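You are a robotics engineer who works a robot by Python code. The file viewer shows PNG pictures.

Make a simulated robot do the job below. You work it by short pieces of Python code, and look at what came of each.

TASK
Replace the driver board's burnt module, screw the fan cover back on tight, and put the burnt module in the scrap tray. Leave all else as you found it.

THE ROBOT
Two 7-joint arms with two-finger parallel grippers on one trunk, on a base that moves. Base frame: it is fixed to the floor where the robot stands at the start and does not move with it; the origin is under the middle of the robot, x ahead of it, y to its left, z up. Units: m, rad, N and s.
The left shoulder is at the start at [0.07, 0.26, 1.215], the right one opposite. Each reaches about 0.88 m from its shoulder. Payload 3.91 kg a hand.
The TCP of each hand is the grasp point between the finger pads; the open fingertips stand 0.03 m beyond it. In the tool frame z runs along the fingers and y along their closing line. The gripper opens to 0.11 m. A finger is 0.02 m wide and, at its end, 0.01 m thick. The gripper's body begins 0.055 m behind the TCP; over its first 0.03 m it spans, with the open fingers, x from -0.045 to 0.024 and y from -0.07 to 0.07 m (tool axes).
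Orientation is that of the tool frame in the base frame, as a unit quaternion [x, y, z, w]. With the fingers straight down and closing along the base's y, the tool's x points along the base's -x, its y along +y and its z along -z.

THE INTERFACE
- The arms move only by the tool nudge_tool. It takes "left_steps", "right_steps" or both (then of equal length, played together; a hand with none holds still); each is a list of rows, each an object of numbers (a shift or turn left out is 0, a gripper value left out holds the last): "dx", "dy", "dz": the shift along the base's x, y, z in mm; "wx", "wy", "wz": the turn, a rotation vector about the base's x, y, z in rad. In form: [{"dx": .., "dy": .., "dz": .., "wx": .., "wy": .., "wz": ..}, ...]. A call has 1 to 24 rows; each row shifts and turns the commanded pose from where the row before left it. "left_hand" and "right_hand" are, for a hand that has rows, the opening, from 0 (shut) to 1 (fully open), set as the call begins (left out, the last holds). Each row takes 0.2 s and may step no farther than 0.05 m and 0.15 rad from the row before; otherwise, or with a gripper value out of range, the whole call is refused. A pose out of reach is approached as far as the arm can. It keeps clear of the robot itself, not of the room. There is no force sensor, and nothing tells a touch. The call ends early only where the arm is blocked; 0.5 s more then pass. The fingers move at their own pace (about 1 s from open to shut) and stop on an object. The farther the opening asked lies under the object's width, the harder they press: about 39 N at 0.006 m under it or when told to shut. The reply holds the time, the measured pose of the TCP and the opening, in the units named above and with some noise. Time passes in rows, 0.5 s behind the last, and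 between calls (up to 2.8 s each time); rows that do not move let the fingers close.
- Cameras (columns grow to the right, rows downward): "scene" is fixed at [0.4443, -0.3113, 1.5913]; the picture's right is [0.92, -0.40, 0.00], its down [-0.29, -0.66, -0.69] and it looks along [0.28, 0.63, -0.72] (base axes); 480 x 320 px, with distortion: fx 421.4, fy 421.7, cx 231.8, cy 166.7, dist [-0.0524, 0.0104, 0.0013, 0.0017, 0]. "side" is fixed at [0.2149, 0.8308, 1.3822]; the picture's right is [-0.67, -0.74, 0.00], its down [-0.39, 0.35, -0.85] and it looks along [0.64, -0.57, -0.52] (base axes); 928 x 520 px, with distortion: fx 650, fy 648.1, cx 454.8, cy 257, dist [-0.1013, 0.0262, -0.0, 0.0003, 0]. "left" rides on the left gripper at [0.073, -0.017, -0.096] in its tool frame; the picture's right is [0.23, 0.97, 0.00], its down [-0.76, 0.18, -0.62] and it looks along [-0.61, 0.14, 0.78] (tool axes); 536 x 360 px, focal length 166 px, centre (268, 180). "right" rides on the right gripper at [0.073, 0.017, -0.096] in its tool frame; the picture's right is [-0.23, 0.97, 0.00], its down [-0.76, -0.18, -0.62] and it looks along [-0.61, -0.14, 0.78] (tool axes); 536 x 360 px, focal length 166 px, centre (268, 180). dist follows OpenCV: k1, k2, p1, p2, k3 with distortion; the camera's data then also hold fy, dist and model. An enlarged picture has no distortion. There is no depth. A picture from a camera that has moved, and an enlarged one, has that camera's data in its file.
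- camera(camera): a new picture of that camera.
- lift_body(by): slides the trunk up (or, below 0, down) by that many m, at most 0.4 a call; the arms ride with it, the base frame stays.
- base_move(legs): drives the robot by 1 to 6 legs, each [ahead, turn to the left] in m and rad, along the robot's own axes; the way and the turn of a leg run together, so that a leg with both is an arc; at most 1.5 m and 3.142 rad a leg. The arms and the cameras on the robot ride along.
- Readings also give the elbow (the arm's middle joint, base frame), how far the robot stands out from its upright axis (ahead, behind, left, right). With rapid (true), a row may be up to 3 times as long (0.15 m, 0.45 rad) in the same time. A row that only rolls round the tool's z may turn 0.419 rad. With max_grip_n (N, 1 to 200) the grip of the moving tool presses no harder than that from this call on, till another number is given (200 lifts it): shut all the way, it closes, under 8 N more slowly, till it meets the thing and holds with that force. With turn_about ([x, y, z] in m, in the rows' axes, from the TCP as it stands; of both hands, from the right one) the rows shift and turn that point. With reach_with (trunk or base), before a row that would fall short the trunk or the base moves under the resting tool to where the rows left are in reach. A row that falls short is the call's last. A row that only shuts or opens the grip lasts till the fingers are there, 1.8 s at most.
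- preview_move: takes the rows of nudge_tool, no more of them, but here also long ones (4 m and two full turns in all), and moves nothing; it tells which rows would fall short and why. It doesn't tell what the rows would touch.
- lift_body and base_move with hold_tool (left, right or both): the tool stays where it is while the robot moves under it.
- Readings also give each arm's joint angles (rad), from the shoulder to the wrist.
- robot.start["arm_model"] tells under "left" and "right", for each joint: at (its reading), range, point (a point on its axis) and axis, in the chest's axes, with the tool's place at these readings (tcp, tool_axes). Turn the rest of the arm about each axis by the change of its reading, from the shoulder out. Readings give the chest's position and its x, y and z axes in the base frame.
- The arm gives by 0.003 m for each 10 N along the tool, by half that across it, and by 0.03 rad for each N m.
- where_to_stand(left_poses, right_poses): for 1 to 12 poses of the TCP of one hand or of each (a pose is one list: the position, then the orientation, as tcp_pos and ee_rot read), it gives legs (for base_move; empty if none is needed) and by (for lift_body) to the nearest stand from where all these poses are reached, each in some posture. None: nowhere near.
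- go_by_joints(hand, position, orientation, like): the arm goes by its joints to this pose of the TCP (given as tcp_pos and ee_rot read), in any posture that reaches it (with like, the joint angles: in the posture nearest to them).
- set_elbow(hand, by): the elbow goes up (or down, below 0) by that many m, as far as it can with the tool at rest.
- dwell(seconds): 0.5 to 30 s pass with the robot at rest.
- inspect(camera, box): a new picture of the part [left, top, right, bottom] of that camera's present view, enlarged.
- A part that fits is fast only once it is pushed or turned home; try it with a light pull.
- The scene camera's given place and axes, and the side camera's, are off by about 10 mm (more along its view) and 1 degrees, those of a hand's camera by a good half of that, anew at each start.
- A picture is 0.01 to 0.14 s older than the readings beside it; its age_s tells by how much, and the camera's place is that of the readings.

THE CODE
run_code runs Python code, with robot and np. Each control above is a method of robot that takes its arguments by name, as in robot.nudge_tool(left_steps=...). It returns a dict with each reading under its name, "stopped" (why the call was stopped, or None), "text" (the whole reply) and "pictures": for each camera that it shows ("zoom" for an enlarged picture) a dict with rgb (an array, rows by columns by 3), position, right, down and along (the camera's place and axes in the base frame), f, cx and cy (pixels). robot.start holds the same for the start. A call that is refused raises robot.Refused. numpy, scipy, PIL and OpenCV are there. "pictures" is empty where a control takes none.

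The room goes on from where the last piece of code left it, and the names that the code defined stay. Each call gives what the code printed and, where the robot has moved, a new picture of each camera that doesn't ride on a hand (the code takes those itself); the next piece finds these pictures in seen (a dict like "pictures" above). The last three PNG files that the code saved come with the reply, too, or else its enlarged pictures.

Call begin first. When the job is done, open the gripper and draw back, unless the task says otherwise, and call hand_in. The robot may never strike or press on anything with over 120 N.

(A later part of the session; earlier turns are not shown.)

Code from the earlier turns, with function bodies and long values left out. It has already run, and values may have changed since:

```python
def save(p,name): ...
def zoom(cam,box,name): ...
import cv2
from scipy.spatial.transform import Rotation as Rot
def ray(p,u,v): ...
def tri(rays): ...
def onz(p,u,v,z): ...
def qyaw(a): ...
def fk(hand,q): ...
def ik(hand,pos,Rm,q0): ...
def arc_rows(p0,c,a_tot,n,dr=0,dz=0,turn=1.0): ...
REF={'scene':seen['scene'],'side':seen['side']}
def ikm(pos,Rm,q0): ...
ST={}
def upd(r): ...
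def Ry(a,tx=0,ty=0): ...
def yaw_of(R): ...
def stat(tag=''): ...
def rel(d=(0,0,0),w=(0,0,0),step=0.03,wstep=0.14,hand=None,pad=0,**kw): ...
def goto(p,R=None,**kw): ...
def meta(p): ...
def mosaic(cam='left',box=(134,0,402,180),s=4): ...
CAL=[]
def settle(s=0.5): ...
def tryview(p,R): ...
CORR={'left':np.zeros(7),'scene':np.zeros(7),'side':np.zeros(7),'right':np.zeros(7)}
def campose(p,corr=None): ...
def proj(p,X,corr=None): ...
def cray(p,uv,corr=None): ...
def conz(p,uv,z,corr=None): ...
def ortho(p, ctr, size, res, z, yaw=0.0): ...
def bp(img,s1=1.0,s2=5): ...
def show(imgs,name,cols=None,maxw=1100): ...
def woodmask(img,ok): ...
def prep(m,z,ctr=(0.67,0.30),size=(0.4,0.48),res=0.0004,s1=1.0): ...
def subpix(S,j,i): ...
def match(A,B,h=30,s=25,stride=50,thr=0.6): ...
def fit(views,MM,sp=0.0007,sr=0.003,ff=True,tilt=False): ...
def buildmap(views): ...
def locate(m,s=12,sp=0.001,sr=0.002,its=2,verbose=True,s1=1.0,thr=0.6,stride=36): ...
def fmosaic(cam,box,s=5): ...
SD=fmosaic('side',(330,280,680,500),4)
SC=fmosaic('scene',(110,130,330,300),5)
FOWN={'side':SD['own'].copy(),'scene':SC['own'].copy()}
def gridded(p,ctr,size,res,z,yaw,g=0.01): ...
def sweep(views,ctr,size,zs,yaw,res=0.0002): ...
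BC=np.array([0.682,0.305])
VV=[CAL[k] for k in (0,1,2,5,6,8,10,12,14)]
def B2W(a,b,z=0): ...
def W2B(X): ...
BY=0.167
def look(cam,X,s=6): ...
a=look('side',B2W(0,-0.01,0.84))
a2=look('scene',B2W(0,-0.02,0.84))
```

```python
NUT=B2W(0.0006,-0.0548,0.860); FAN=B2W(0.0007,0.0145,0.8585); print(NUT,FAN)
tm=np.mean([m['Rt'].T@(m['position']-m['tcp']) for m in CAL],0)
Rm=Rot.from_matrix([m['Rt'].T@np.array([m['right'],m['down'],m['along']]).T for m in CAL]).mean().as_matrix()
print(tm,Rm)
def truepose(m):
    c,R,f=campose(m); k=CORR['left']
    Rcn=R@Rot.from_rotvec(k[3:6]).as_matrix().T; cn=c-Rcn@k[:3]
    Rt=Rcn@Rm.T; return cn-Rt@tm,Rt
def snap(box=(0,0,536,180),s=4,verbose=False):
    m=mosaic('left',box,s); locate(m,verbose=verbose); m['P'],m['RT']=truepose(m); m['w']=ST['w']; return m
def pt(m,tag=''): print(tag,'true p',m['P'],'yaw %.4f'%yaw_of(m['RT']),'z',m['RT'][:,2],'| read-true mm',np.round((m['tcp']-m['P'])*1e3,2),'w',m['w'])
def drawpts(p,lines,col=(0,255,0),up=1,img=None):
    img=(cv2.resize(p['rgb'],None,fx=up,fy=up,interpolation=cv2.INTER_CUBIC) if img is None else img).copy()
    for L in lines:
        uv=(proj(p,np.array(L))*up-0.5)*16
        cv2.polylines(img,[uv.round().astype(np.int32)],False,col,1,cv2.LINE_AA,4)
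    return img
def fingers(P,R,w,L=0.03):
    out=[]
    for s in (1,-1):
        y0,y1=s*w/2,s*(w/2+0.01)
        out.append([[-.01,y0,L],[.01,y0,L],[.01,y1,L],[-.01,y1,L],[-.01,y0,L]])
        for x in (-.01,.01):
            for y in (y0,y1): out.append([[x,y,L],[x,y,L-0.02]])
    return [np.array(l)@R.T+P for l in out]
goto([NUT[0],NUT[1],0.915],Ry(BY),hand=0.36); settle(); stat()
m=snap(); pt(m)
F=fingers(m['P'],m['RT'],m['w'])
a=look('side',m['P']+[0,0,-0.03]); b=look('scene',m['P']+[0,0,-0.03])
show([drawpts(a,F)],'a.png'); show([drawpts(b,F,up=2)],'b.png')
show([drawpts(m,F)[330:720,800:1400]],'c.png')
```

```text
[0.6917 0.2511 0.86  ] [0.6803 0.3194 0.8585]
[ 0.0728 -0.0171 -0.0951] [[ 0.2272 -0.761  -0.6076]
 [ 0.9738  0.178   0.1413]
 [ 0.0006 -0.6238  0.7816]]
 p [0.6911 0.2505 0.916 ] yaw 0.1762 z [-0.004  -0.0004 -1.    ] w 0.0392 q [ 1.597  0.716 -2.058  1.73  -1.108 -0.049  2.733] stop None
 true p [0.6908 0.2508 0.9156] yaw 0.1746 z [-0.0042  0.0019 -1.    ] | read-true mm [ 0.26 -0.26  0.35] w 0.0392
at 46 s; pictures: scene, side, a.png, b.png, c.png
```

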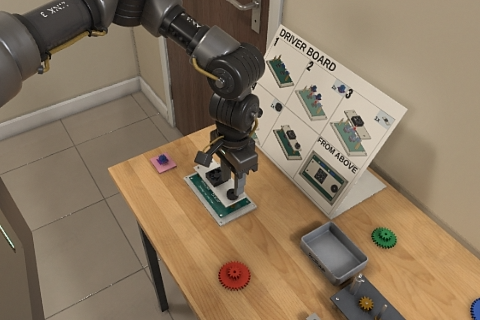

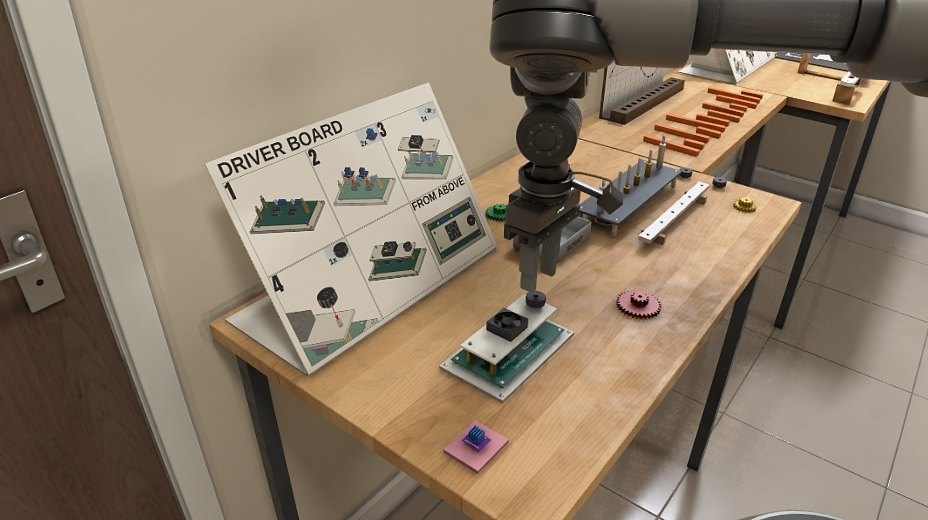

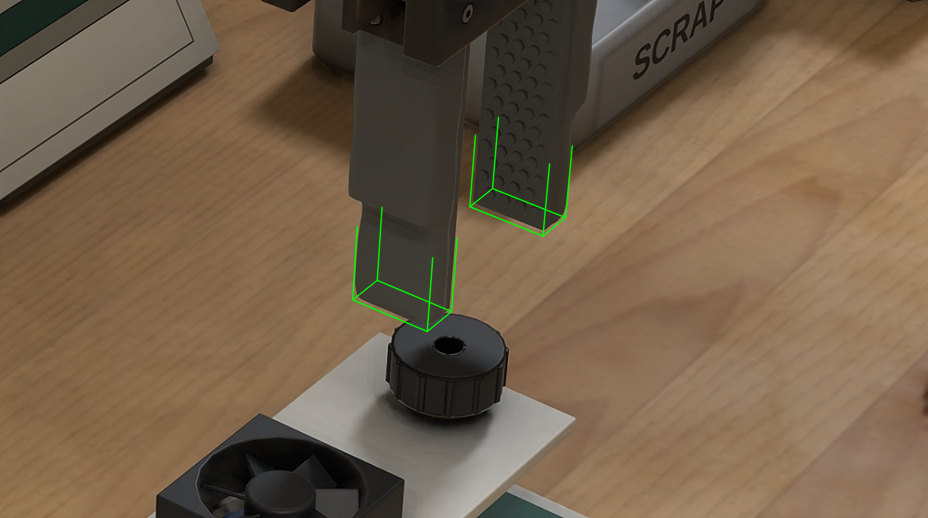

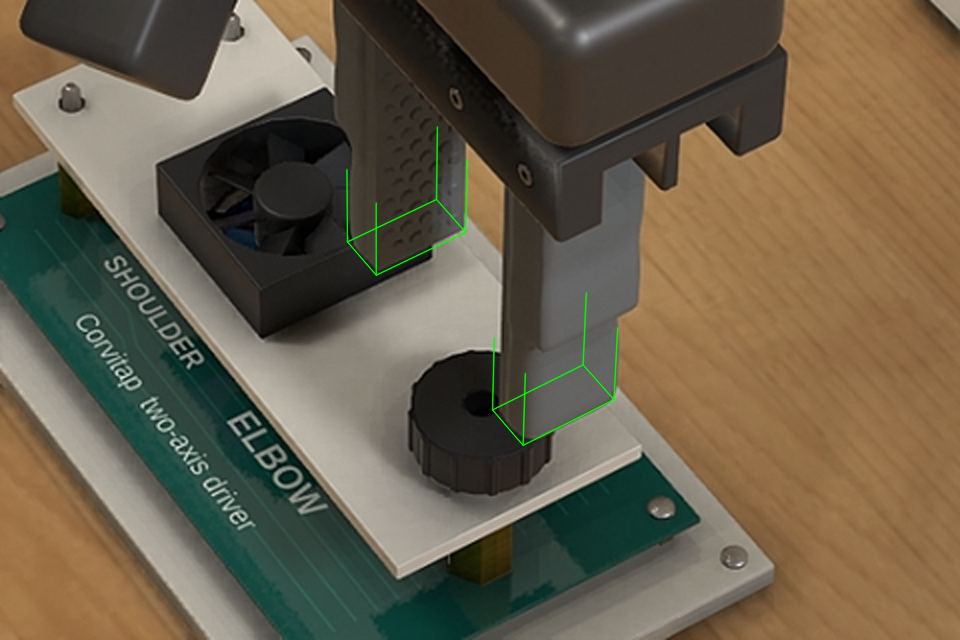

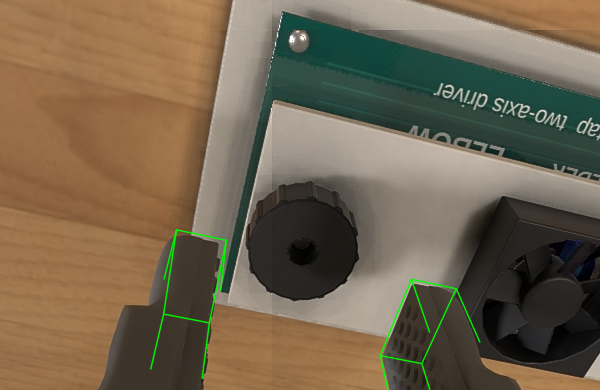

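```python
def servo(p,R,tol=0.0004,rtol=0.004,n=4,verbose=True,hand=None):
    for i in range(n+1):
        m=snap(); d=np.array(p)-m['P']; w=Rot.from_matrix(R@m['RT'].T).as_rotvec()
        if verbose: print('  err mm',np.round(d*1e3,2),'mrad',np.round(w*1e3,1))
        if (np.linalg.norm(d)<tol and np.linalg.norm(w)<rtol) or i==n: break
        rel(d,w,pad=2,hand=hand)
    return m
rel(w=(0,0,-4.9),wstep=0.3); settle(); stat()
Y0=BY-4.9+0.02
m=servo([NUT[0],NUT[1],0.900],Ry(Y0)); pt(m)
```

```text
p [0.691  0.2498 0.9159] yaw 1.5566 z [-0.0014 -0.0042 -1.    ] w 0.0392 q [ 1.655  0.691 -2.166  1.742 -1.023 -0.021 -2.14 ] stop None
  err mm [  0.95   1.86 -14.7 ] mrad [ 4.2 -1.7 13.6]
  err mm [-0.46 -0.53 -0.33] mrad [-1.3 -1.1  1.5]
  err mm [-0.24  0.33 -0.24] mrad [-0.9 -1.1  1.7]
  err mm [ 0.53 -0.15  0.09] mrad [-0.6 -1.3  1.7]
  err mm [ 0.3  -0.08  0.22] mrad [-0.7 -1.5 -7.5]
 true p [0.6914 0.2511 0.8998] yaw 1.5777 z [-0.0015  0.0007 -1.    ] | read-true mm [0.9  0.25 0.82] w 0.0392
at 53 s; pictures: scene, side, 272_zoom.png, 273_zoom.png, 274_zoom.png
```

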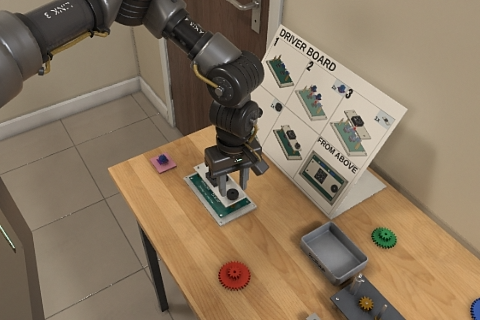

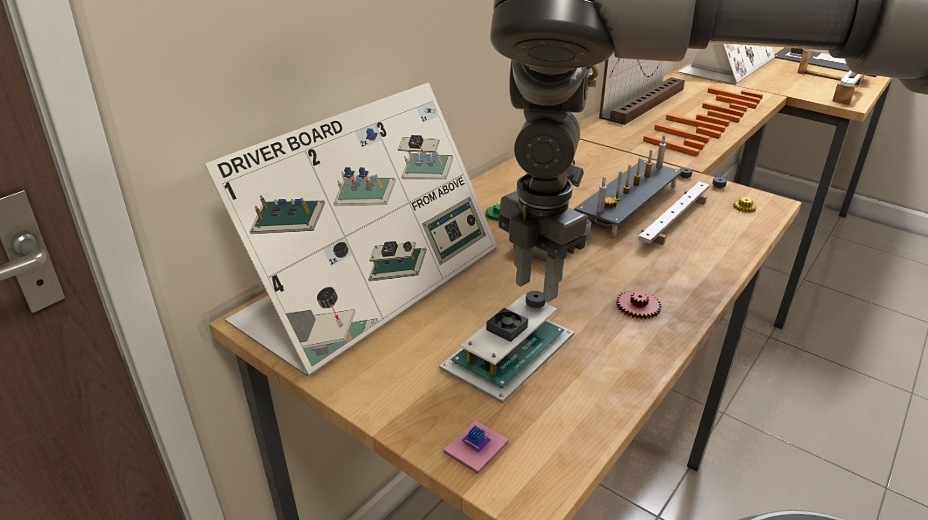

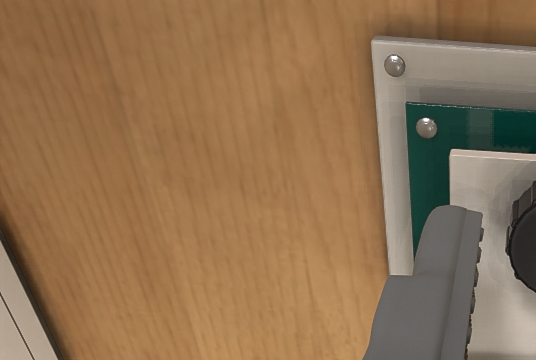

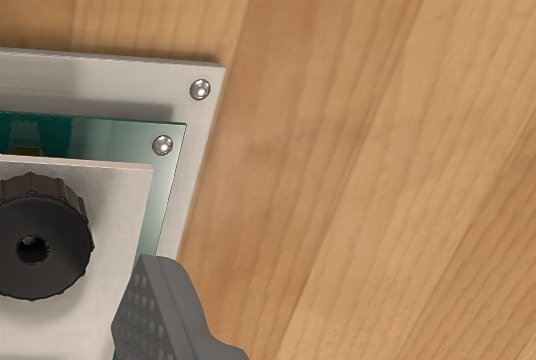

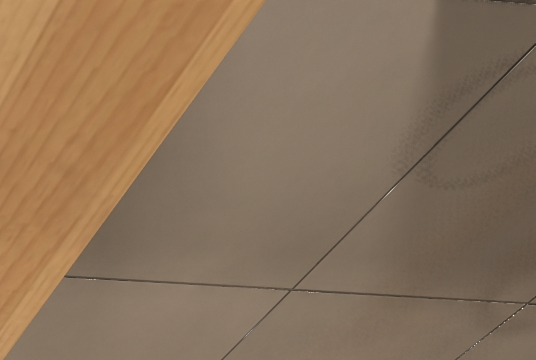

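```python
REF['side_board']=look('side',B2W(0,0,0.83),s=4.5)
m=servo([NUT[0],NUT[1],0.8785],Ry(Y0),tol=0.0005,rtol=0.012); pt(m)
rel(hand=0.0,pad=6,max_grip_n=40); stat('grip')
m=snap(); pt(m)
rel(w=(0,0,0.25),wstep=0.05); stat('turn'); m=snap(); pt(m)
a=look('side',B2W(0,0,0.83),s=4.5)
show([a['rgb'],np.clip(np.abs(a['rgb'].astype(int)-REF['side_board']['rgb'])*3,0,255).astype(np.uint8)],'a.png',1)
show([m['rgb'][330:720,800:1400]],'b.png')
```

```text
err mm [  0.31  -0.08 -21.28] mrad [-0.7 -1.5 -7.5]
  err mm [ 0.14 -0.51  0.29] mrad [2.7 6.5 1.3]
  err mm [ 0.05  0.56 -0.55] mrad [-0.7 -2.   0.7]
  err mm [-0.08  0.76 -0.38] mrad [-0.9 -2.1  1.1]
  err mm [-0.57 -0.09  0.84] mrad [-0.8 -2.3  1.2]
 true p [0.6923 0.2512 0.8777] yaw 1.5690 z [-0.0023  0.0008 -1.    ] | read-true mm [-0.58  0.55  0.64] w 0.0392
grip p [0.6918 0.2516 0.8781] yaw 1.5680 z [-0.0042  0.0014 -1.    ] w 0.0251 q [ 1.573  0.667 -2.175  1.665 -0.974 -0.049 -2.169] stop None
 true p [0.6914 0.2511 0.8776] yaw 1.5686 z [-0.006   0.0011 -1.    ] | read-true mm [0.37 0.51 0.49] w 0.0251
turn p [0.6917 0.2518 0.8782] yaw 1.8246 z [-0.0024 -0.0032 -1.    ] w 0.0251 q [ 1.55   0.684 -2.131  1.669 -1.    -0.065 -1.93 ] stop None
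 true p [0.6914 0.2511 0.8776] yaw 1.8218 z [-0.0032 -0.0036 -1.    ] | read-true mm [0.29 0.7  0.56] w 0.0251
at 60 s; pictures: scene, side, a.png, b.png
```

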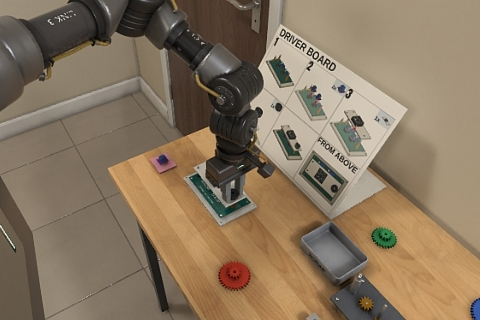

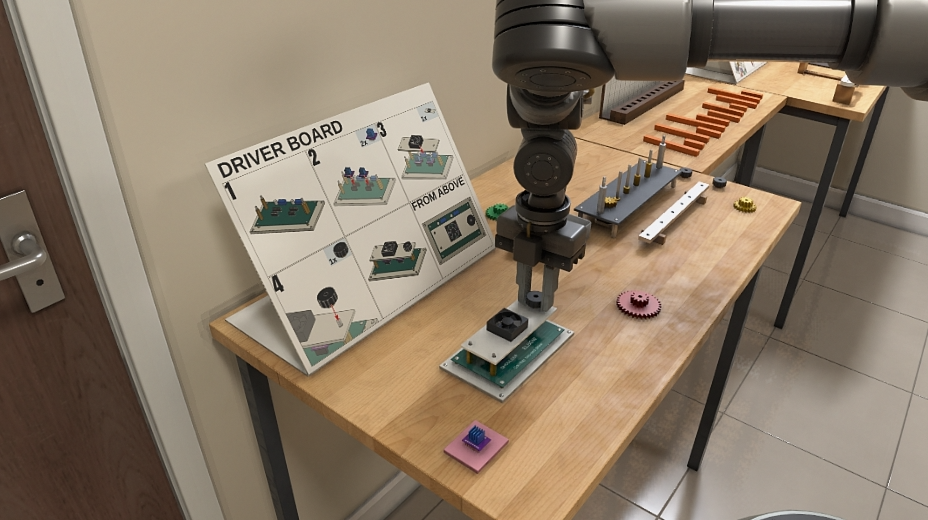

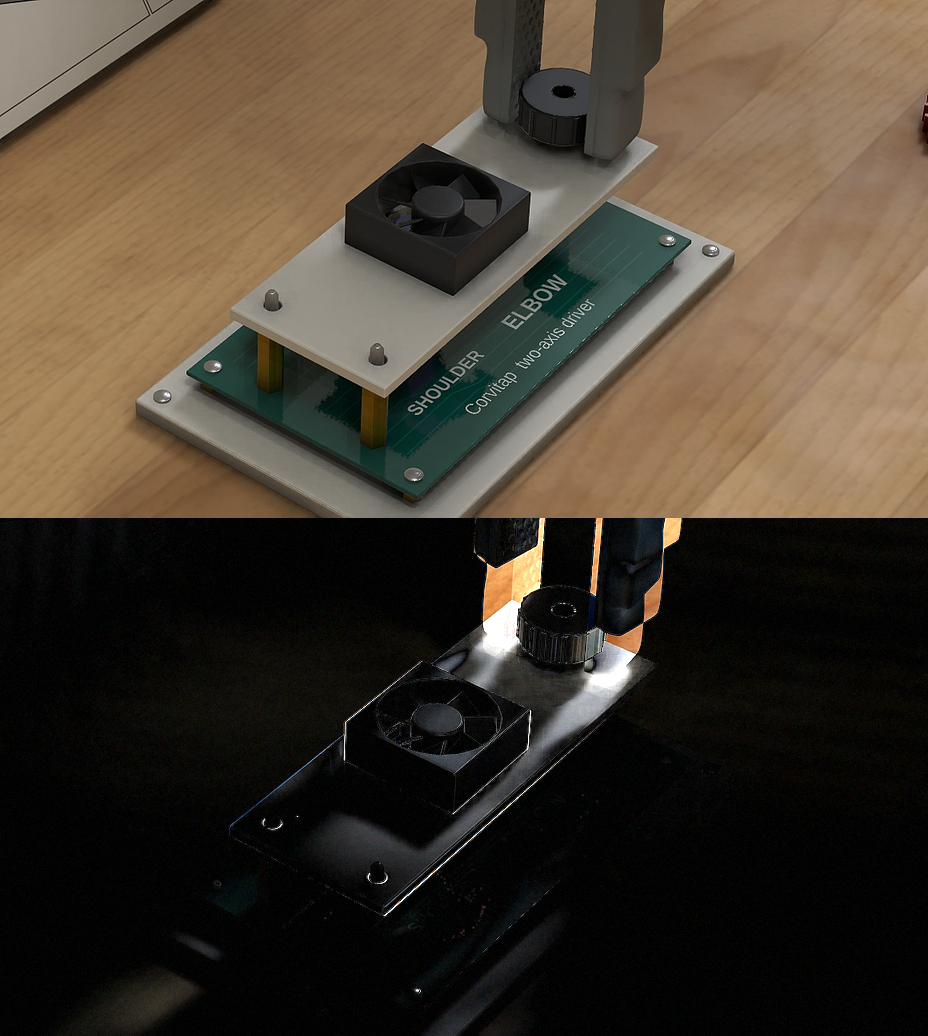

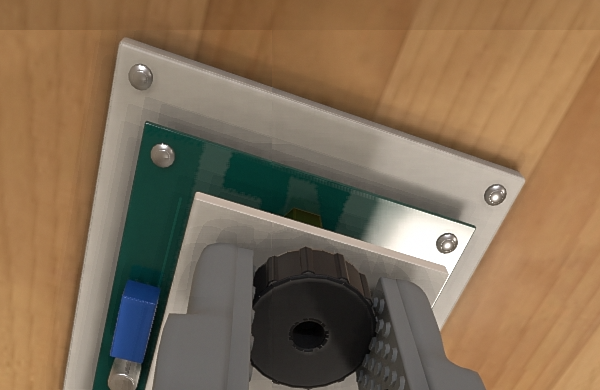

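```python
TOT=0.25
def nutcrop(m): return m['rgb'][500:720,980:1240]
C=[]
for k in range(6):
    rel(d=(0,0,0.00012),w=(0,0,0.76),wstep=0.13); TOT+=0.76
    if ST['r']['stopped']: break
    m=snap(); pt(m,'%.2f'%TOT); C.append(nutcrop(m))
stat()
a=look('side',NUT-[0,0,0.01]); save(a,'a.png'); show(C,'b.png',3)
```

```text
1.01 true p [0.6917 0.2509 0.8777] yaw 2.5835 z [-0.0009 -0.0024 -1.    ] | read-true mm [-0.08  0.84  0.56] w 0.0251
1.77 true p [0.6921 0.2509 0.8778] yaw -2.9441 z [ 0.0004 -0.0019 -1.    ] | read-true mm [-0.47  0.78  0.56] w 0.0251
2.53 true p [0.6923 0.2512 0.878 ] yaw -2.1840 z [ 0.0015 -0.0012 -1.    ] | read-true mm [-0.67  0.39  0.53] w 0.0251
3.29 true p [0.6922 0.2516 0.8781] yaw -1.4220 z [ 0.0017  0.0002 -1.    ] | read-true mm [-0.62  0.01  0.51] w 0.0251
4.05 true p [0.6919 0.2518 0.8782] yaw -0.6639 z [ 0.0009  0.0015 -1.    ] | read-true mm [-1.03 -1.1  -1.3 ] w 0.0251
4.81 true p [0.6915 0.2518 0.8783] yaw 0.0992 z [-0.0004  0.0017 -1.    ] | read-true mm [-0.65 -1.07 -1.23] w 0.0251
 p [0.6909 0.2507 0.8771] yaw 0.1020 z [-0.0002  0.004  -1.    ] w 0.0251 q [ 1.307  0.747 -1.674  1.625 -1.299 -0.209  2.525] stop None
at 69 s; pictures: scene, side, a.png, b.png
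```

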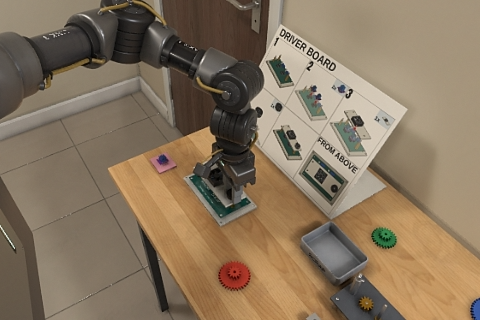

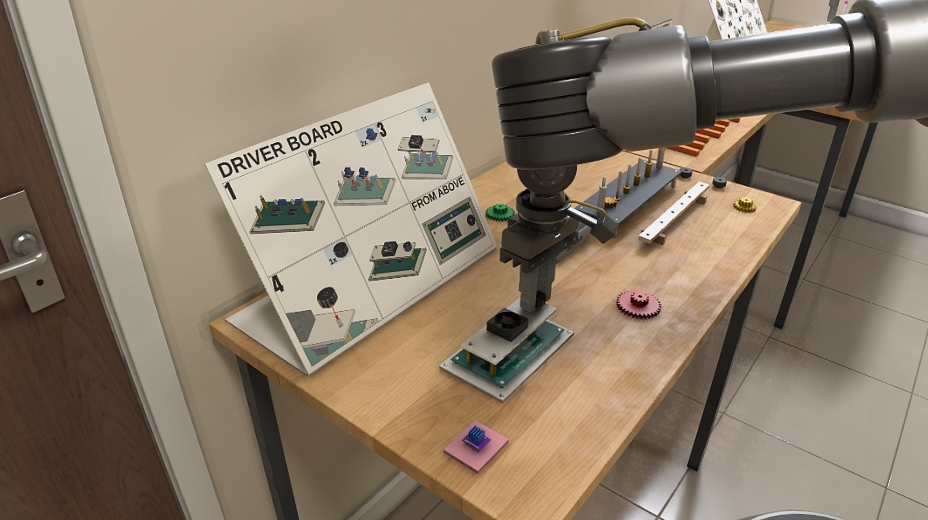

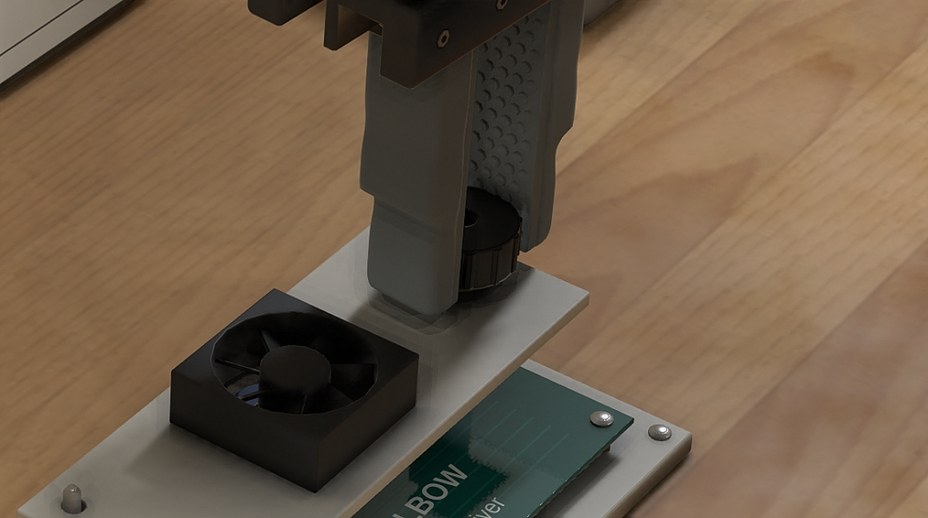

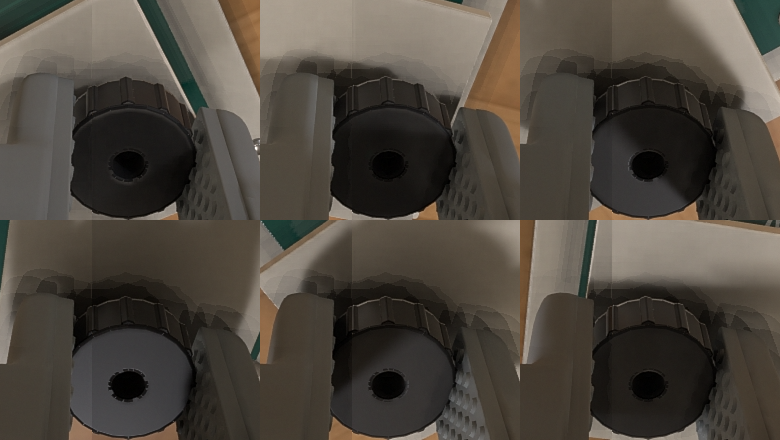

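```python
AX=np.array([0.69185,0.25135]); tm=tm+np.array([0,0.00048,0])
m=snap(); pt(m)
rel(d=(0,0,0.0015),pad=2); m=snap(); pt(m,'pull'); 
show([nutcrop(m),C[-1]],'a.png')
```

```text
true p [0.6916 0.2513 0.8783] yaw 0.0992 z [-0.0004  0.0017 -1.    ] | read-true mm [-0.7  -0.59 -1.23] w 0.0251
pull true p [0.6916 0.2513 0.8783] yaw 0.1022 z [-0.0006  0.0017 -1.    ] | read-true mm [-0.71 -0.6  -1.24] w 0.0251
at 70 s; pictures: scene, side, a.png
```

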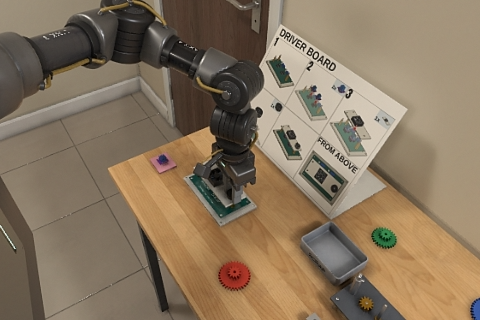

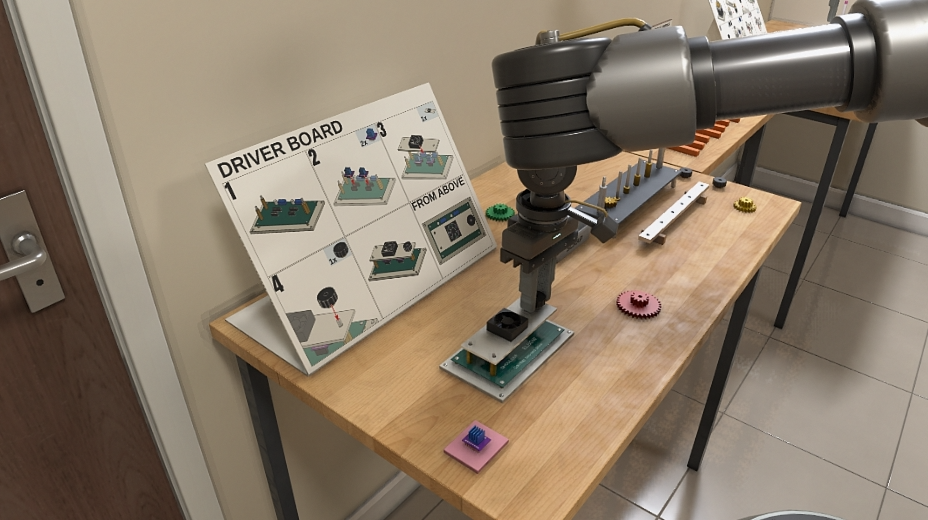

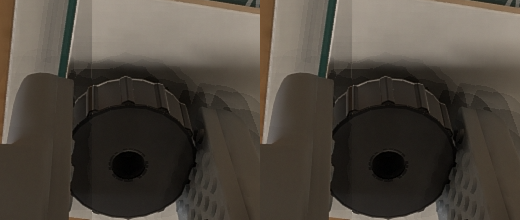

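```python
rel(d=(0,0,-0.0015),pad=1)
def unstroke(z):
    global TOT
    rel(hand=0.36,pad=3); m=snap(); pt(m,'open')
    rel(w=(0,0,-4.712),wstep=0.3)
    m=servo([AX[0],AX[1],z],Ry(yaw_of(ST['R'])),tol=0.0006,rtol=0.012,n=3,verbose=False); pt(m,'pre')
    rel(hand=0.0,pad=5,max_grip_n=40); m=snap(); pt(m,'grip'); z0=m['P'][2]; t0=TOT
    rel(d=(0,0,0.0015))
    C=[]
    for k in range(9):
        rel(d=(0,0,0.00008),w=(0,0,0.5236),wstep=0.11); TOT+=0.5236
        if ST['r']['stopped']: break
        m=snap(); ex=m['P'][2]-z0-(TOT-t0)/6.283*0.001; print('%.2f'%TOT,m['P'],'extra rise mm %.2f'%(ex*1e3),m['w']); C.append(nutcrop(m))
        if ex>0.0005: print('free?'); show(C,'b.png',3); return True,m
    show(C,'b.png',3); return False,m
free,m=unstroke(0.8785); stat()
a=look('side',NUT-[0,0,0.01]); save(a,'a.png')
```

```text
open true p [0.6924 0.251  0.8792] yaw 0.1017 z [-0.0009  0.0016 -1.    ] | read-true mm [ 0.5  -0.26 -0.8 ] w 0.0393
pre true p [0.6917 0.2516 0.8788] yaw 1.6663 z [-0.0011 -0.0062 -1.    ] | read-true mm [-0.11  1.02 -0.26] w 0.0393
grip true p [0.6918 0.2515 0.8787] yaw 1.6664 z [-0.002  -0.0062 -1.    ] | read-true mm [-0.09  1.08 -0.28] w 0.0251
5.33 [0.6917 0.2515 0.8788] extra rise mm 0.00 0.0251
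5.86 [0.6916 0.2514 0.8789] extra rise mm 0.01 0.0251
6.38 [0.6916 0.2513 0.8789] extra rise mm 0.01 0.0251
6.90 [0.6916 0.2512 0.879 ] extra rise mm 0.01 0.0251
7.43 [0.6916 0.2512 0.8791] extra rise mm 0.01 0.0251
7.95 [0.6917 0.2511 0.8792] extra rise mm 0.01 0.0251
8.48 [0.6918 0.2512 0.8793] extra rise mm 0.00 0.0251
9.00 [0.6919 0.2512 0.8794] extra rise mm 0.00 0.0251
9.52 [0.6919 0.2513 0.8794] extra rise mm 0.01 0.0251
 p [0.6919 0.2514 0.8791] yaw 0.1000 z [-0.0041  0.0018 -1.    ] w 0.0251 q [ 1.332  0.74  -1.728  1.621 -1.265 -0.188  2.527] stop None
at 92 s; pictures: scene, side, b.png, a.png
```

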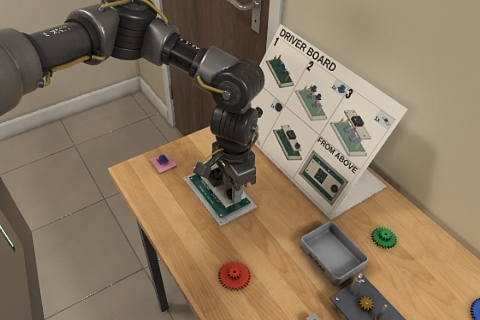

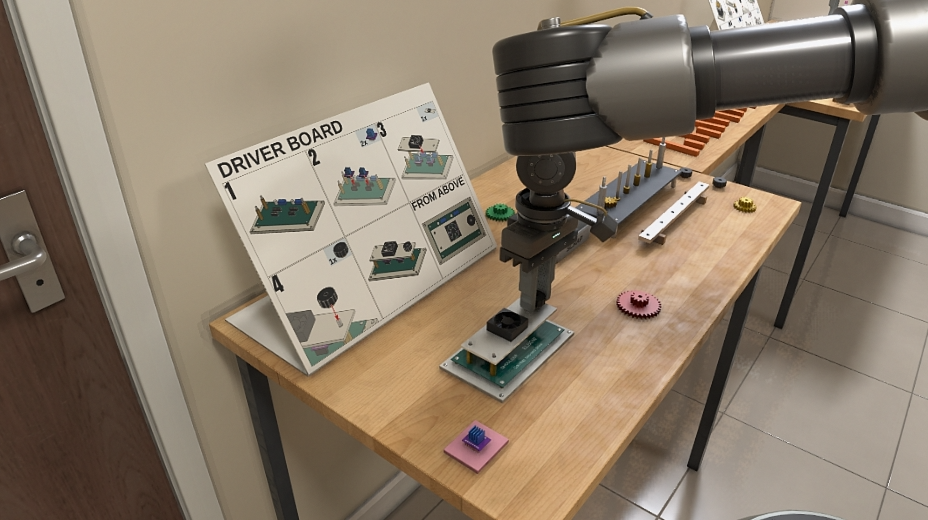

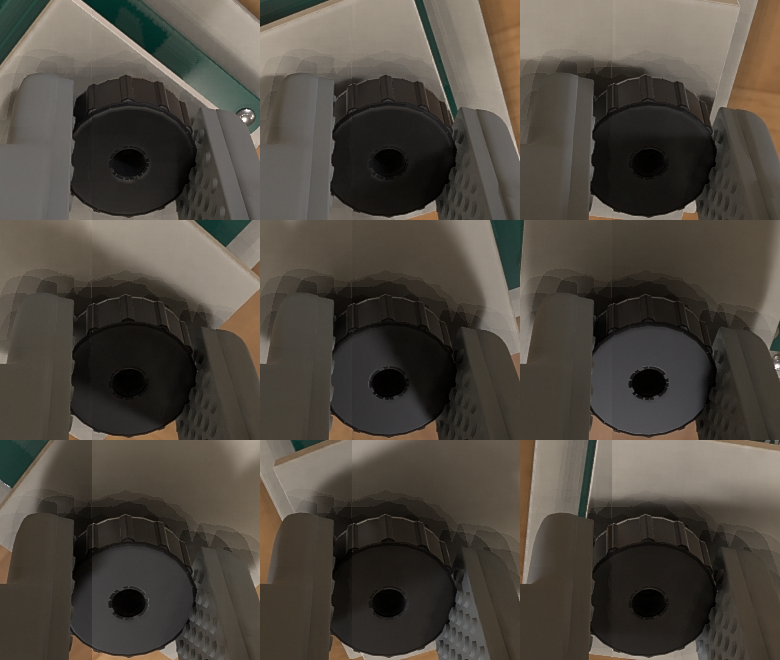

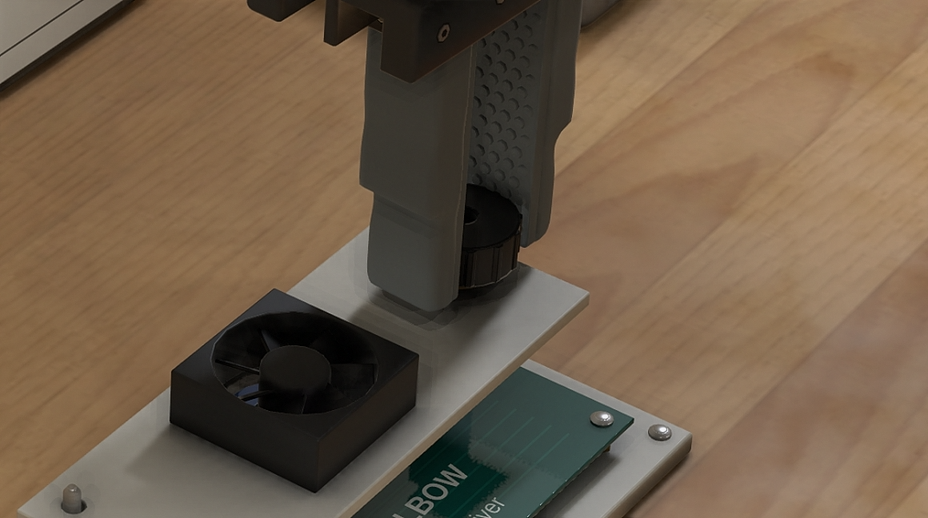

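```python
rel(d=(0,0,-0.0015),pad=1)
free,m=unstroke(0.8793); stat()
a=look('side',NUT-[0,0,0.01]); save(a,'a.png')
```

```text
open true p [0.6913 0.2517 0.8784] yaw 0.0995 z [-0.005   0.0017 -1.    ] | read-true mm [ 0.17  0.23 -0.81] w 0.0399
pre true p [0.6918 0.2511 0.8792] yaw 1.6674 z [ 0.0013  0.0001 -1.    ] | read-true mm [-0.5   1.5  -0.76] w 0.0399
grip true p [0.6918 0.2511 0.8791] yaw 1.6676 z [ 0.0005  0.0002 -1.    ] | read-true mm [-0.56  1.48 -0.81] w 0.0252
10.05 [0.6919 0.2512 0.8792] extra rise mm 0.01 0.0252
10.57 [0.6919 0.2512 0.8793] extra rise mm 0.01 0.0252
11.09 [0.692  0.2513 0.8794] extra rise mm 0.02 0.0252
11.62 [0.692  0.2514 0.8794] extra rise mm 0.00 0.0252
12.14 [0.6919 0.2515 0.8795] extra rise mm 0.01 0.0252
12.66 [0.6918 0.2515 0.8796] extra rise mm 0.02 0.0252
13.19 [0.6917 0.2515 0.8797] extra rise mm 0.01 0.0252
13.71 [0.6916 0.2515 0.8798] extra rise mm 0.01 0.0252
14.23 [0.6916 0.2514 0.8799] extra rise mm 0.01 0.0252
 p [0.6912 0.2519 0.8786] yaw 0.1000 z [ 0.0021 -0.0019 -1.    ] w 0.0252 q [ 1.363  0.749 -1.758  1.648 -1.25  -0.176  2.546] stop None
at 114 s; pictures: scene, side, b.png, a.png
```

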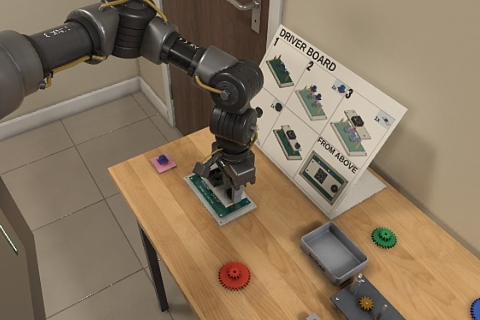

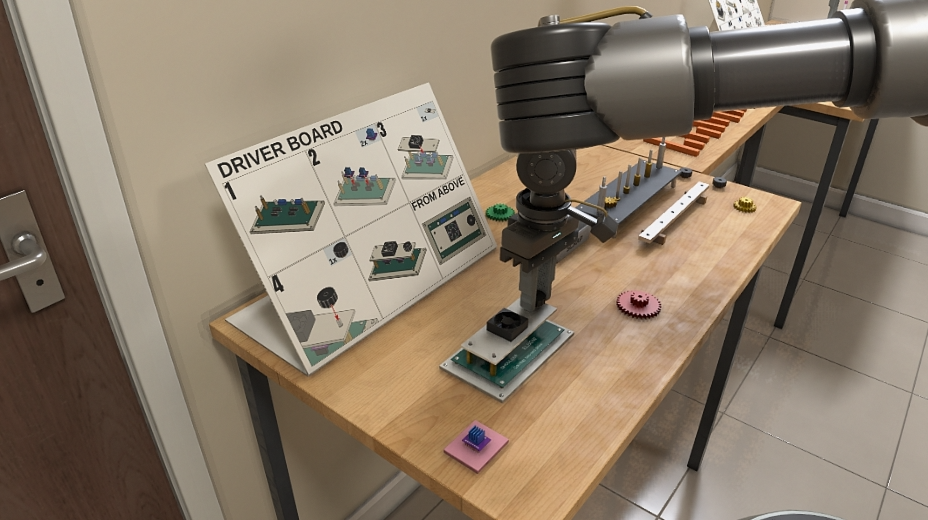

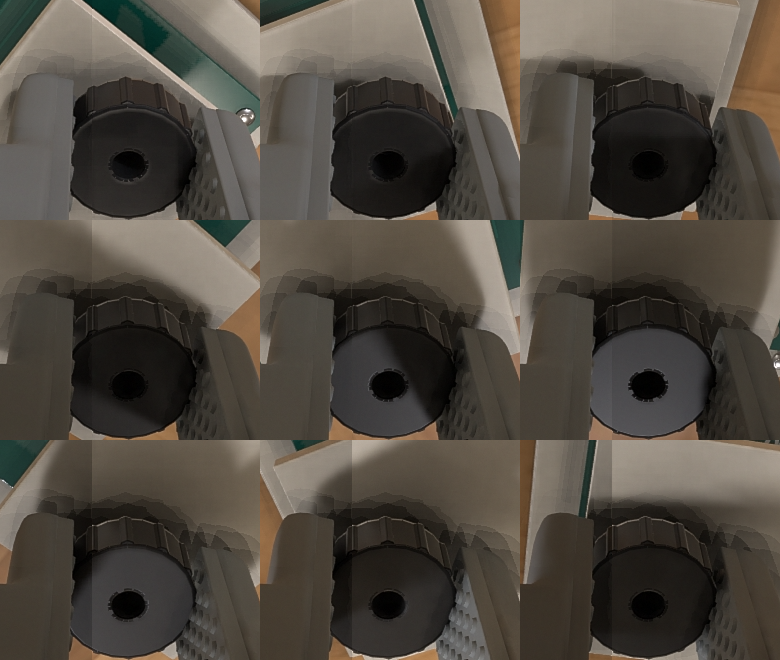

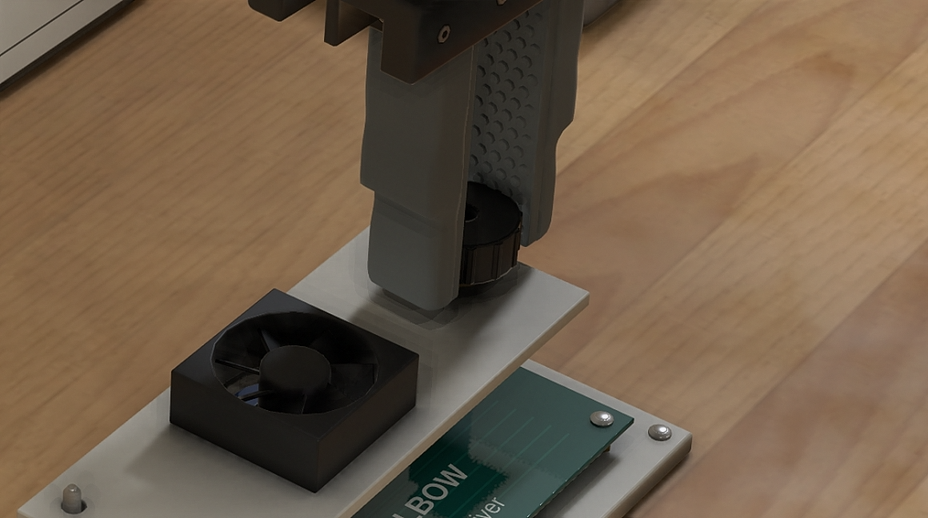

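```python
rel(d=(0,0,-0.001),pad=1)
free,m=unstroke(0.880); stat()
a=look('side',NUT-[0,0,0.01]); save(a,'a.png')
```

```text
open true p [0.6917 0.2513 0.8807] yaw 0.1008 z [ 0.0012 -0.001  -1.    ] | read-true mm [ 0.85  0.89 -0.7 ] w 0.0391
pre true p [0.6919 0.2515 0.8801] yaw 1.6704 z [ 0.0012 -0.0005 -1.    ] | read-true mm [ 0.11 -0.49 -1.26] w 0.0391
grip true p [0.6917 0.2513 0.88  ] yaw 1.6703 z [ 0.0003 -0.0001 -1.    ] | read-true mm [ 0.05 -0.4  -1.23] w 0.0252
14.76 [0.6918 0.2513 0.8801] extra rise mm 0.00 0.0252
15.28 [0.6918 0.2513 0.8802] extra rise mm 0.00 0.0252
15.81 [0.6919 0.2514 0.8803] extra rise mm 0.01 0.0252
16.33 [0.6918 0.2514 0.8804] extra rise mm 0.01 0.0252
16.85 [0.6918 0.2514 0.8805] extra rise mm 0.00 0.0252
17.38 [0.6918 0.2514 0.8805] extra rise mm 0.00 0.0252
17.90 [0.6918 0.2514 0.8806] extra rise mm -0.00 0.0252
18.42 [0.6918 0.2514 0.8807] extra rise mm -0.00 0.0252
18.95 [0.6918 0.2514 0.8808] extra rise mm -0.00 0.0252
 p [0.6907 0.2517 0.8801] yaw 0.0980 z [ 0.0001 -0.002  -1.    ] w 0.0252 q [ 1.351  0.756 -1.703  1.655 -1.299 -0.183  2.546] stop None
at 135 s; pictures: scene, side, b.png, a.png
```

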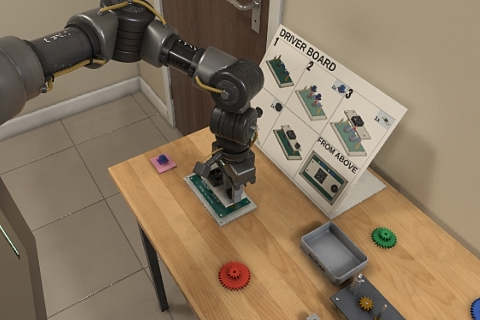

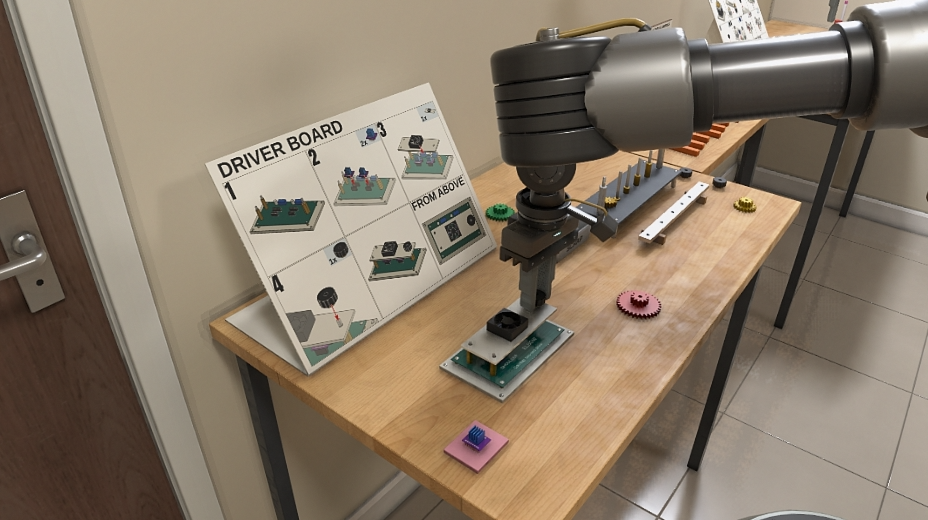

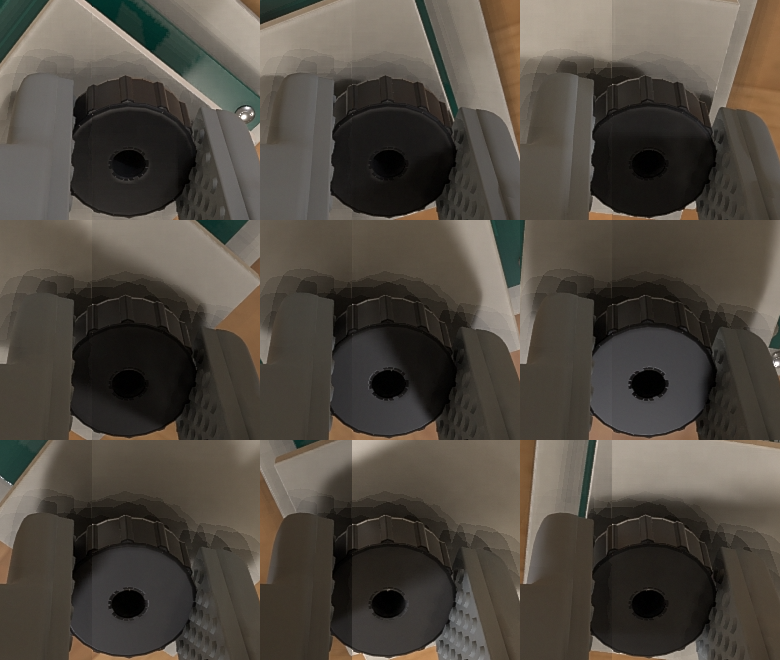

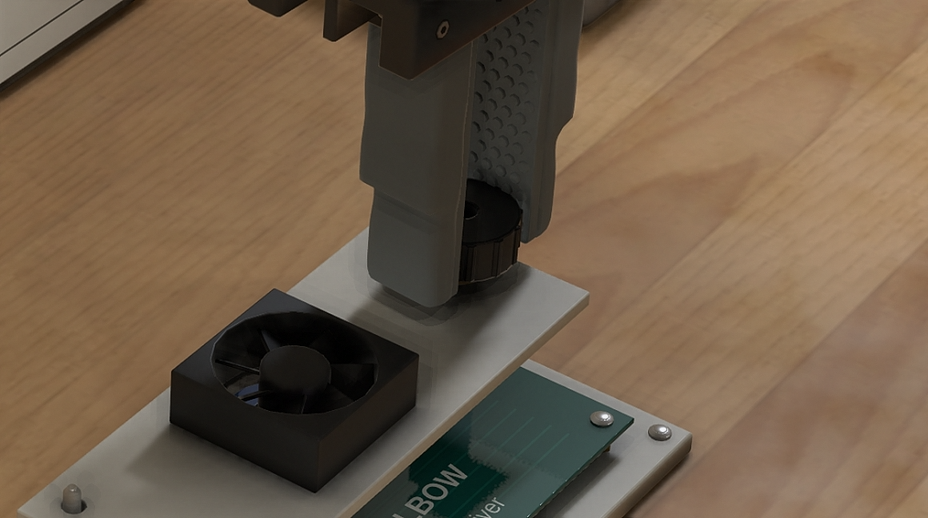

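```python
for i in range(2):
    rel(d=(0,0,-0.001),pad=1)
    free,m=unstroke(0.8778+TOT/6.283*0.001); stat()
    if free: break
a=look('side',NUT-[0,0,0.01]); save(a,'a.png')
```

```text
open true p [0.6919 0.2512 0.8796] yaw 0.0985 z [ 0.0003 -0.0006 -1.    ] | read-true mm [ 0.17  0.09 -0.31] w 0.04
pre true p [0.6918 0.2513 0.8812] yaw 1.6738 z [ 0.001   0.0014 -1.    ] | read-true mm [-1.16  0.1  -0.16] w 0.04
grip true p [0.6918 0.2515 0.8811] yaw 1.6742 z [-0.002  -0.0041 -1.    ] | read-true mm [-1.18  0.08 -0.14] w 0.0251
19.47 [0.6917 0.2516 0.8812] extra rise mm 0.01 0.0251
19.99 [0.6916 0.2515 0.8813] extra rise mm 0.01 0.0251
20.52 [0.6917 0.2514 0.8814] extra rise mm 0.01 0.0251
21.04 [0.6917 0.2513 0.8815] extra rise mm -0.01 0.0251
21.57 [0.6918 0.2513 0.8816] extra rise mm 0.01 0.0251
22.09 [0.6918 0.2513 0.8816] extra rise mm -0.00 0.0251
22.61 [0.6918 0.2513 0.8817] extra rise mm 0.00 0.0251
23.14 [0.6919 0.2514 0.8818] extra rise mm -0.00 0.0251
23.66 [0.6919 0.2514 0.8819] extra rise mm 0.00 0.0251
 p [0.6906 0.2518 0.8828] yaw 0.1040 z [ 0.0021 -0.0019 -1.    ] w 0.0251 q [ 1.37   0.75  -1.747  1.653 -1.269 -0.171  2.555] stop None
open true p [0.6917 0.2518 0.8818] yaw 0.1046 z [-0.0004 -0.0002 -1.    ] | read-true mm [ 0.74  0.66 -0.62] w 0.0391
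pre true p [0.6916 0.2511 0.881 ] yaw 1.6772 z [ 0.0006 -0.0001 -1.    ] | read-true mm [-0.64 -0.45 -0.49] w 0.0391
grip true p [0.6918 0.2511 0.8808] yaw 1.6681 z [-0.0003 -0.0001 -1.    ] | read-true mm [-0.67 -0.42 -0.42] w 0.0252
24.18 [0.6919 0.2512 0.8809] extra rise mm 0.01 0.0252
24.71 [0.692  0.2513 0.881 ] extra rise mm 0.01 0.0252
25.23 [0.6926 0.251  0.8832] extra rise mm 2.18 0.0252
free?
 p [0.692  0.2505 0.8833] yaw -3.0376 z [-0.002  -0.0001 -1.    ] w 0.0252 q [ 1.489  0.728 -1.944  1.679 -1.15  -0.105 -0.534] stop None
at 170 s; pictures: scene, side, b.png, a.png
```

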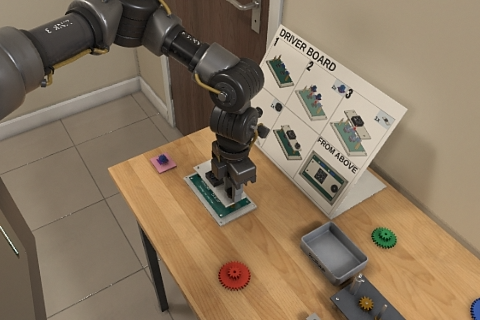

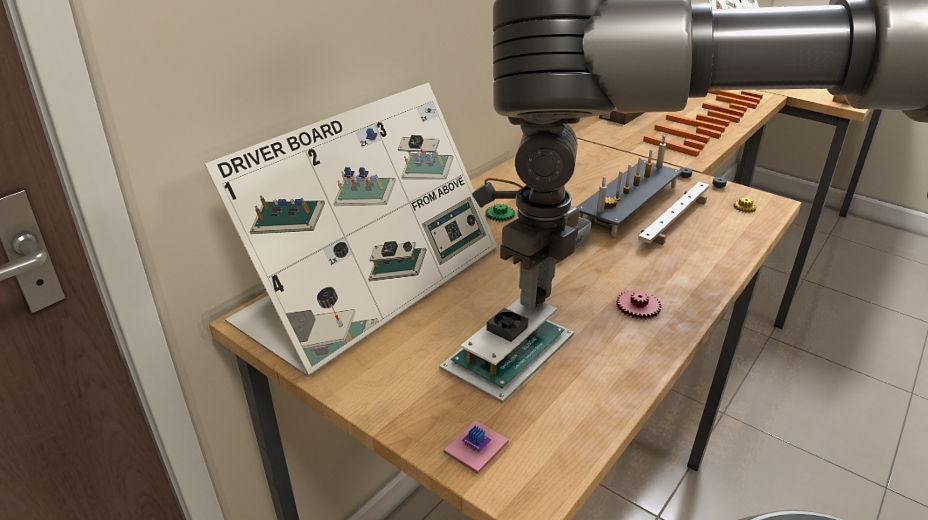

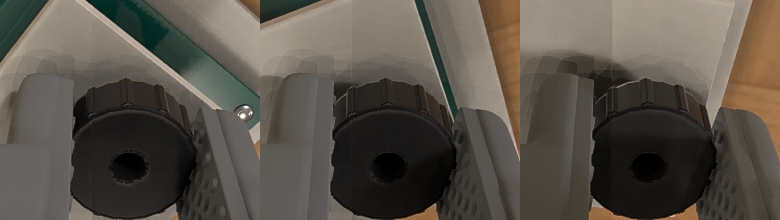

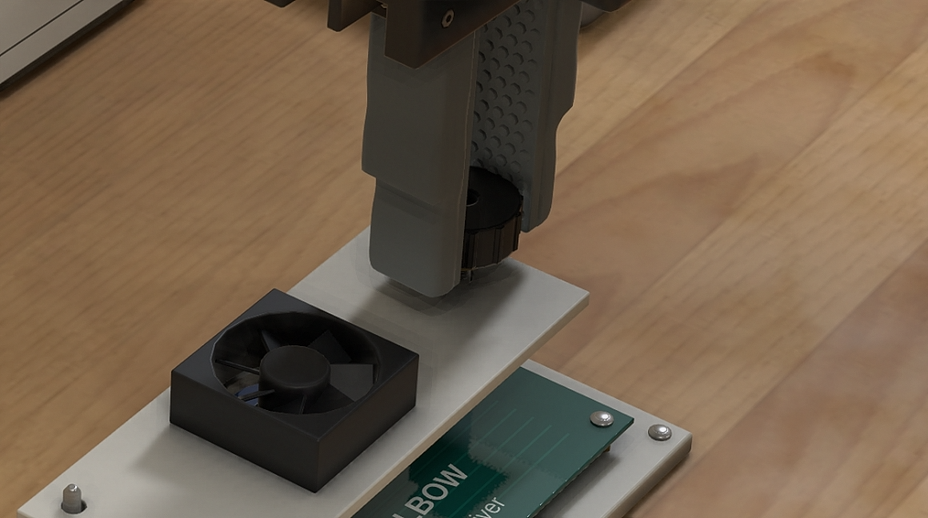

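```python
rel(d=(0,0,0.008),step=0.002); rel(d=(0,0,0.022),step=0.008); m=snap(); pt(m)
a=look('side',NUT); save(a,'a.png'); b=look('scene',NUT); show([cv2.resize(b['rgb'],None,fx=2,fy=2,interpolation=cv2.INTER_CUBIC)],'b.png')
```

```text
true p [0.6924 0.2503 0.9127] yaw -3.0392 z [-0.0008 -0.0022 -1.    ] | read-true mm [-0.72 -0.19  0.41] w 0.0252
at 172 s; pictures: scene, side, a.png, b.png
```

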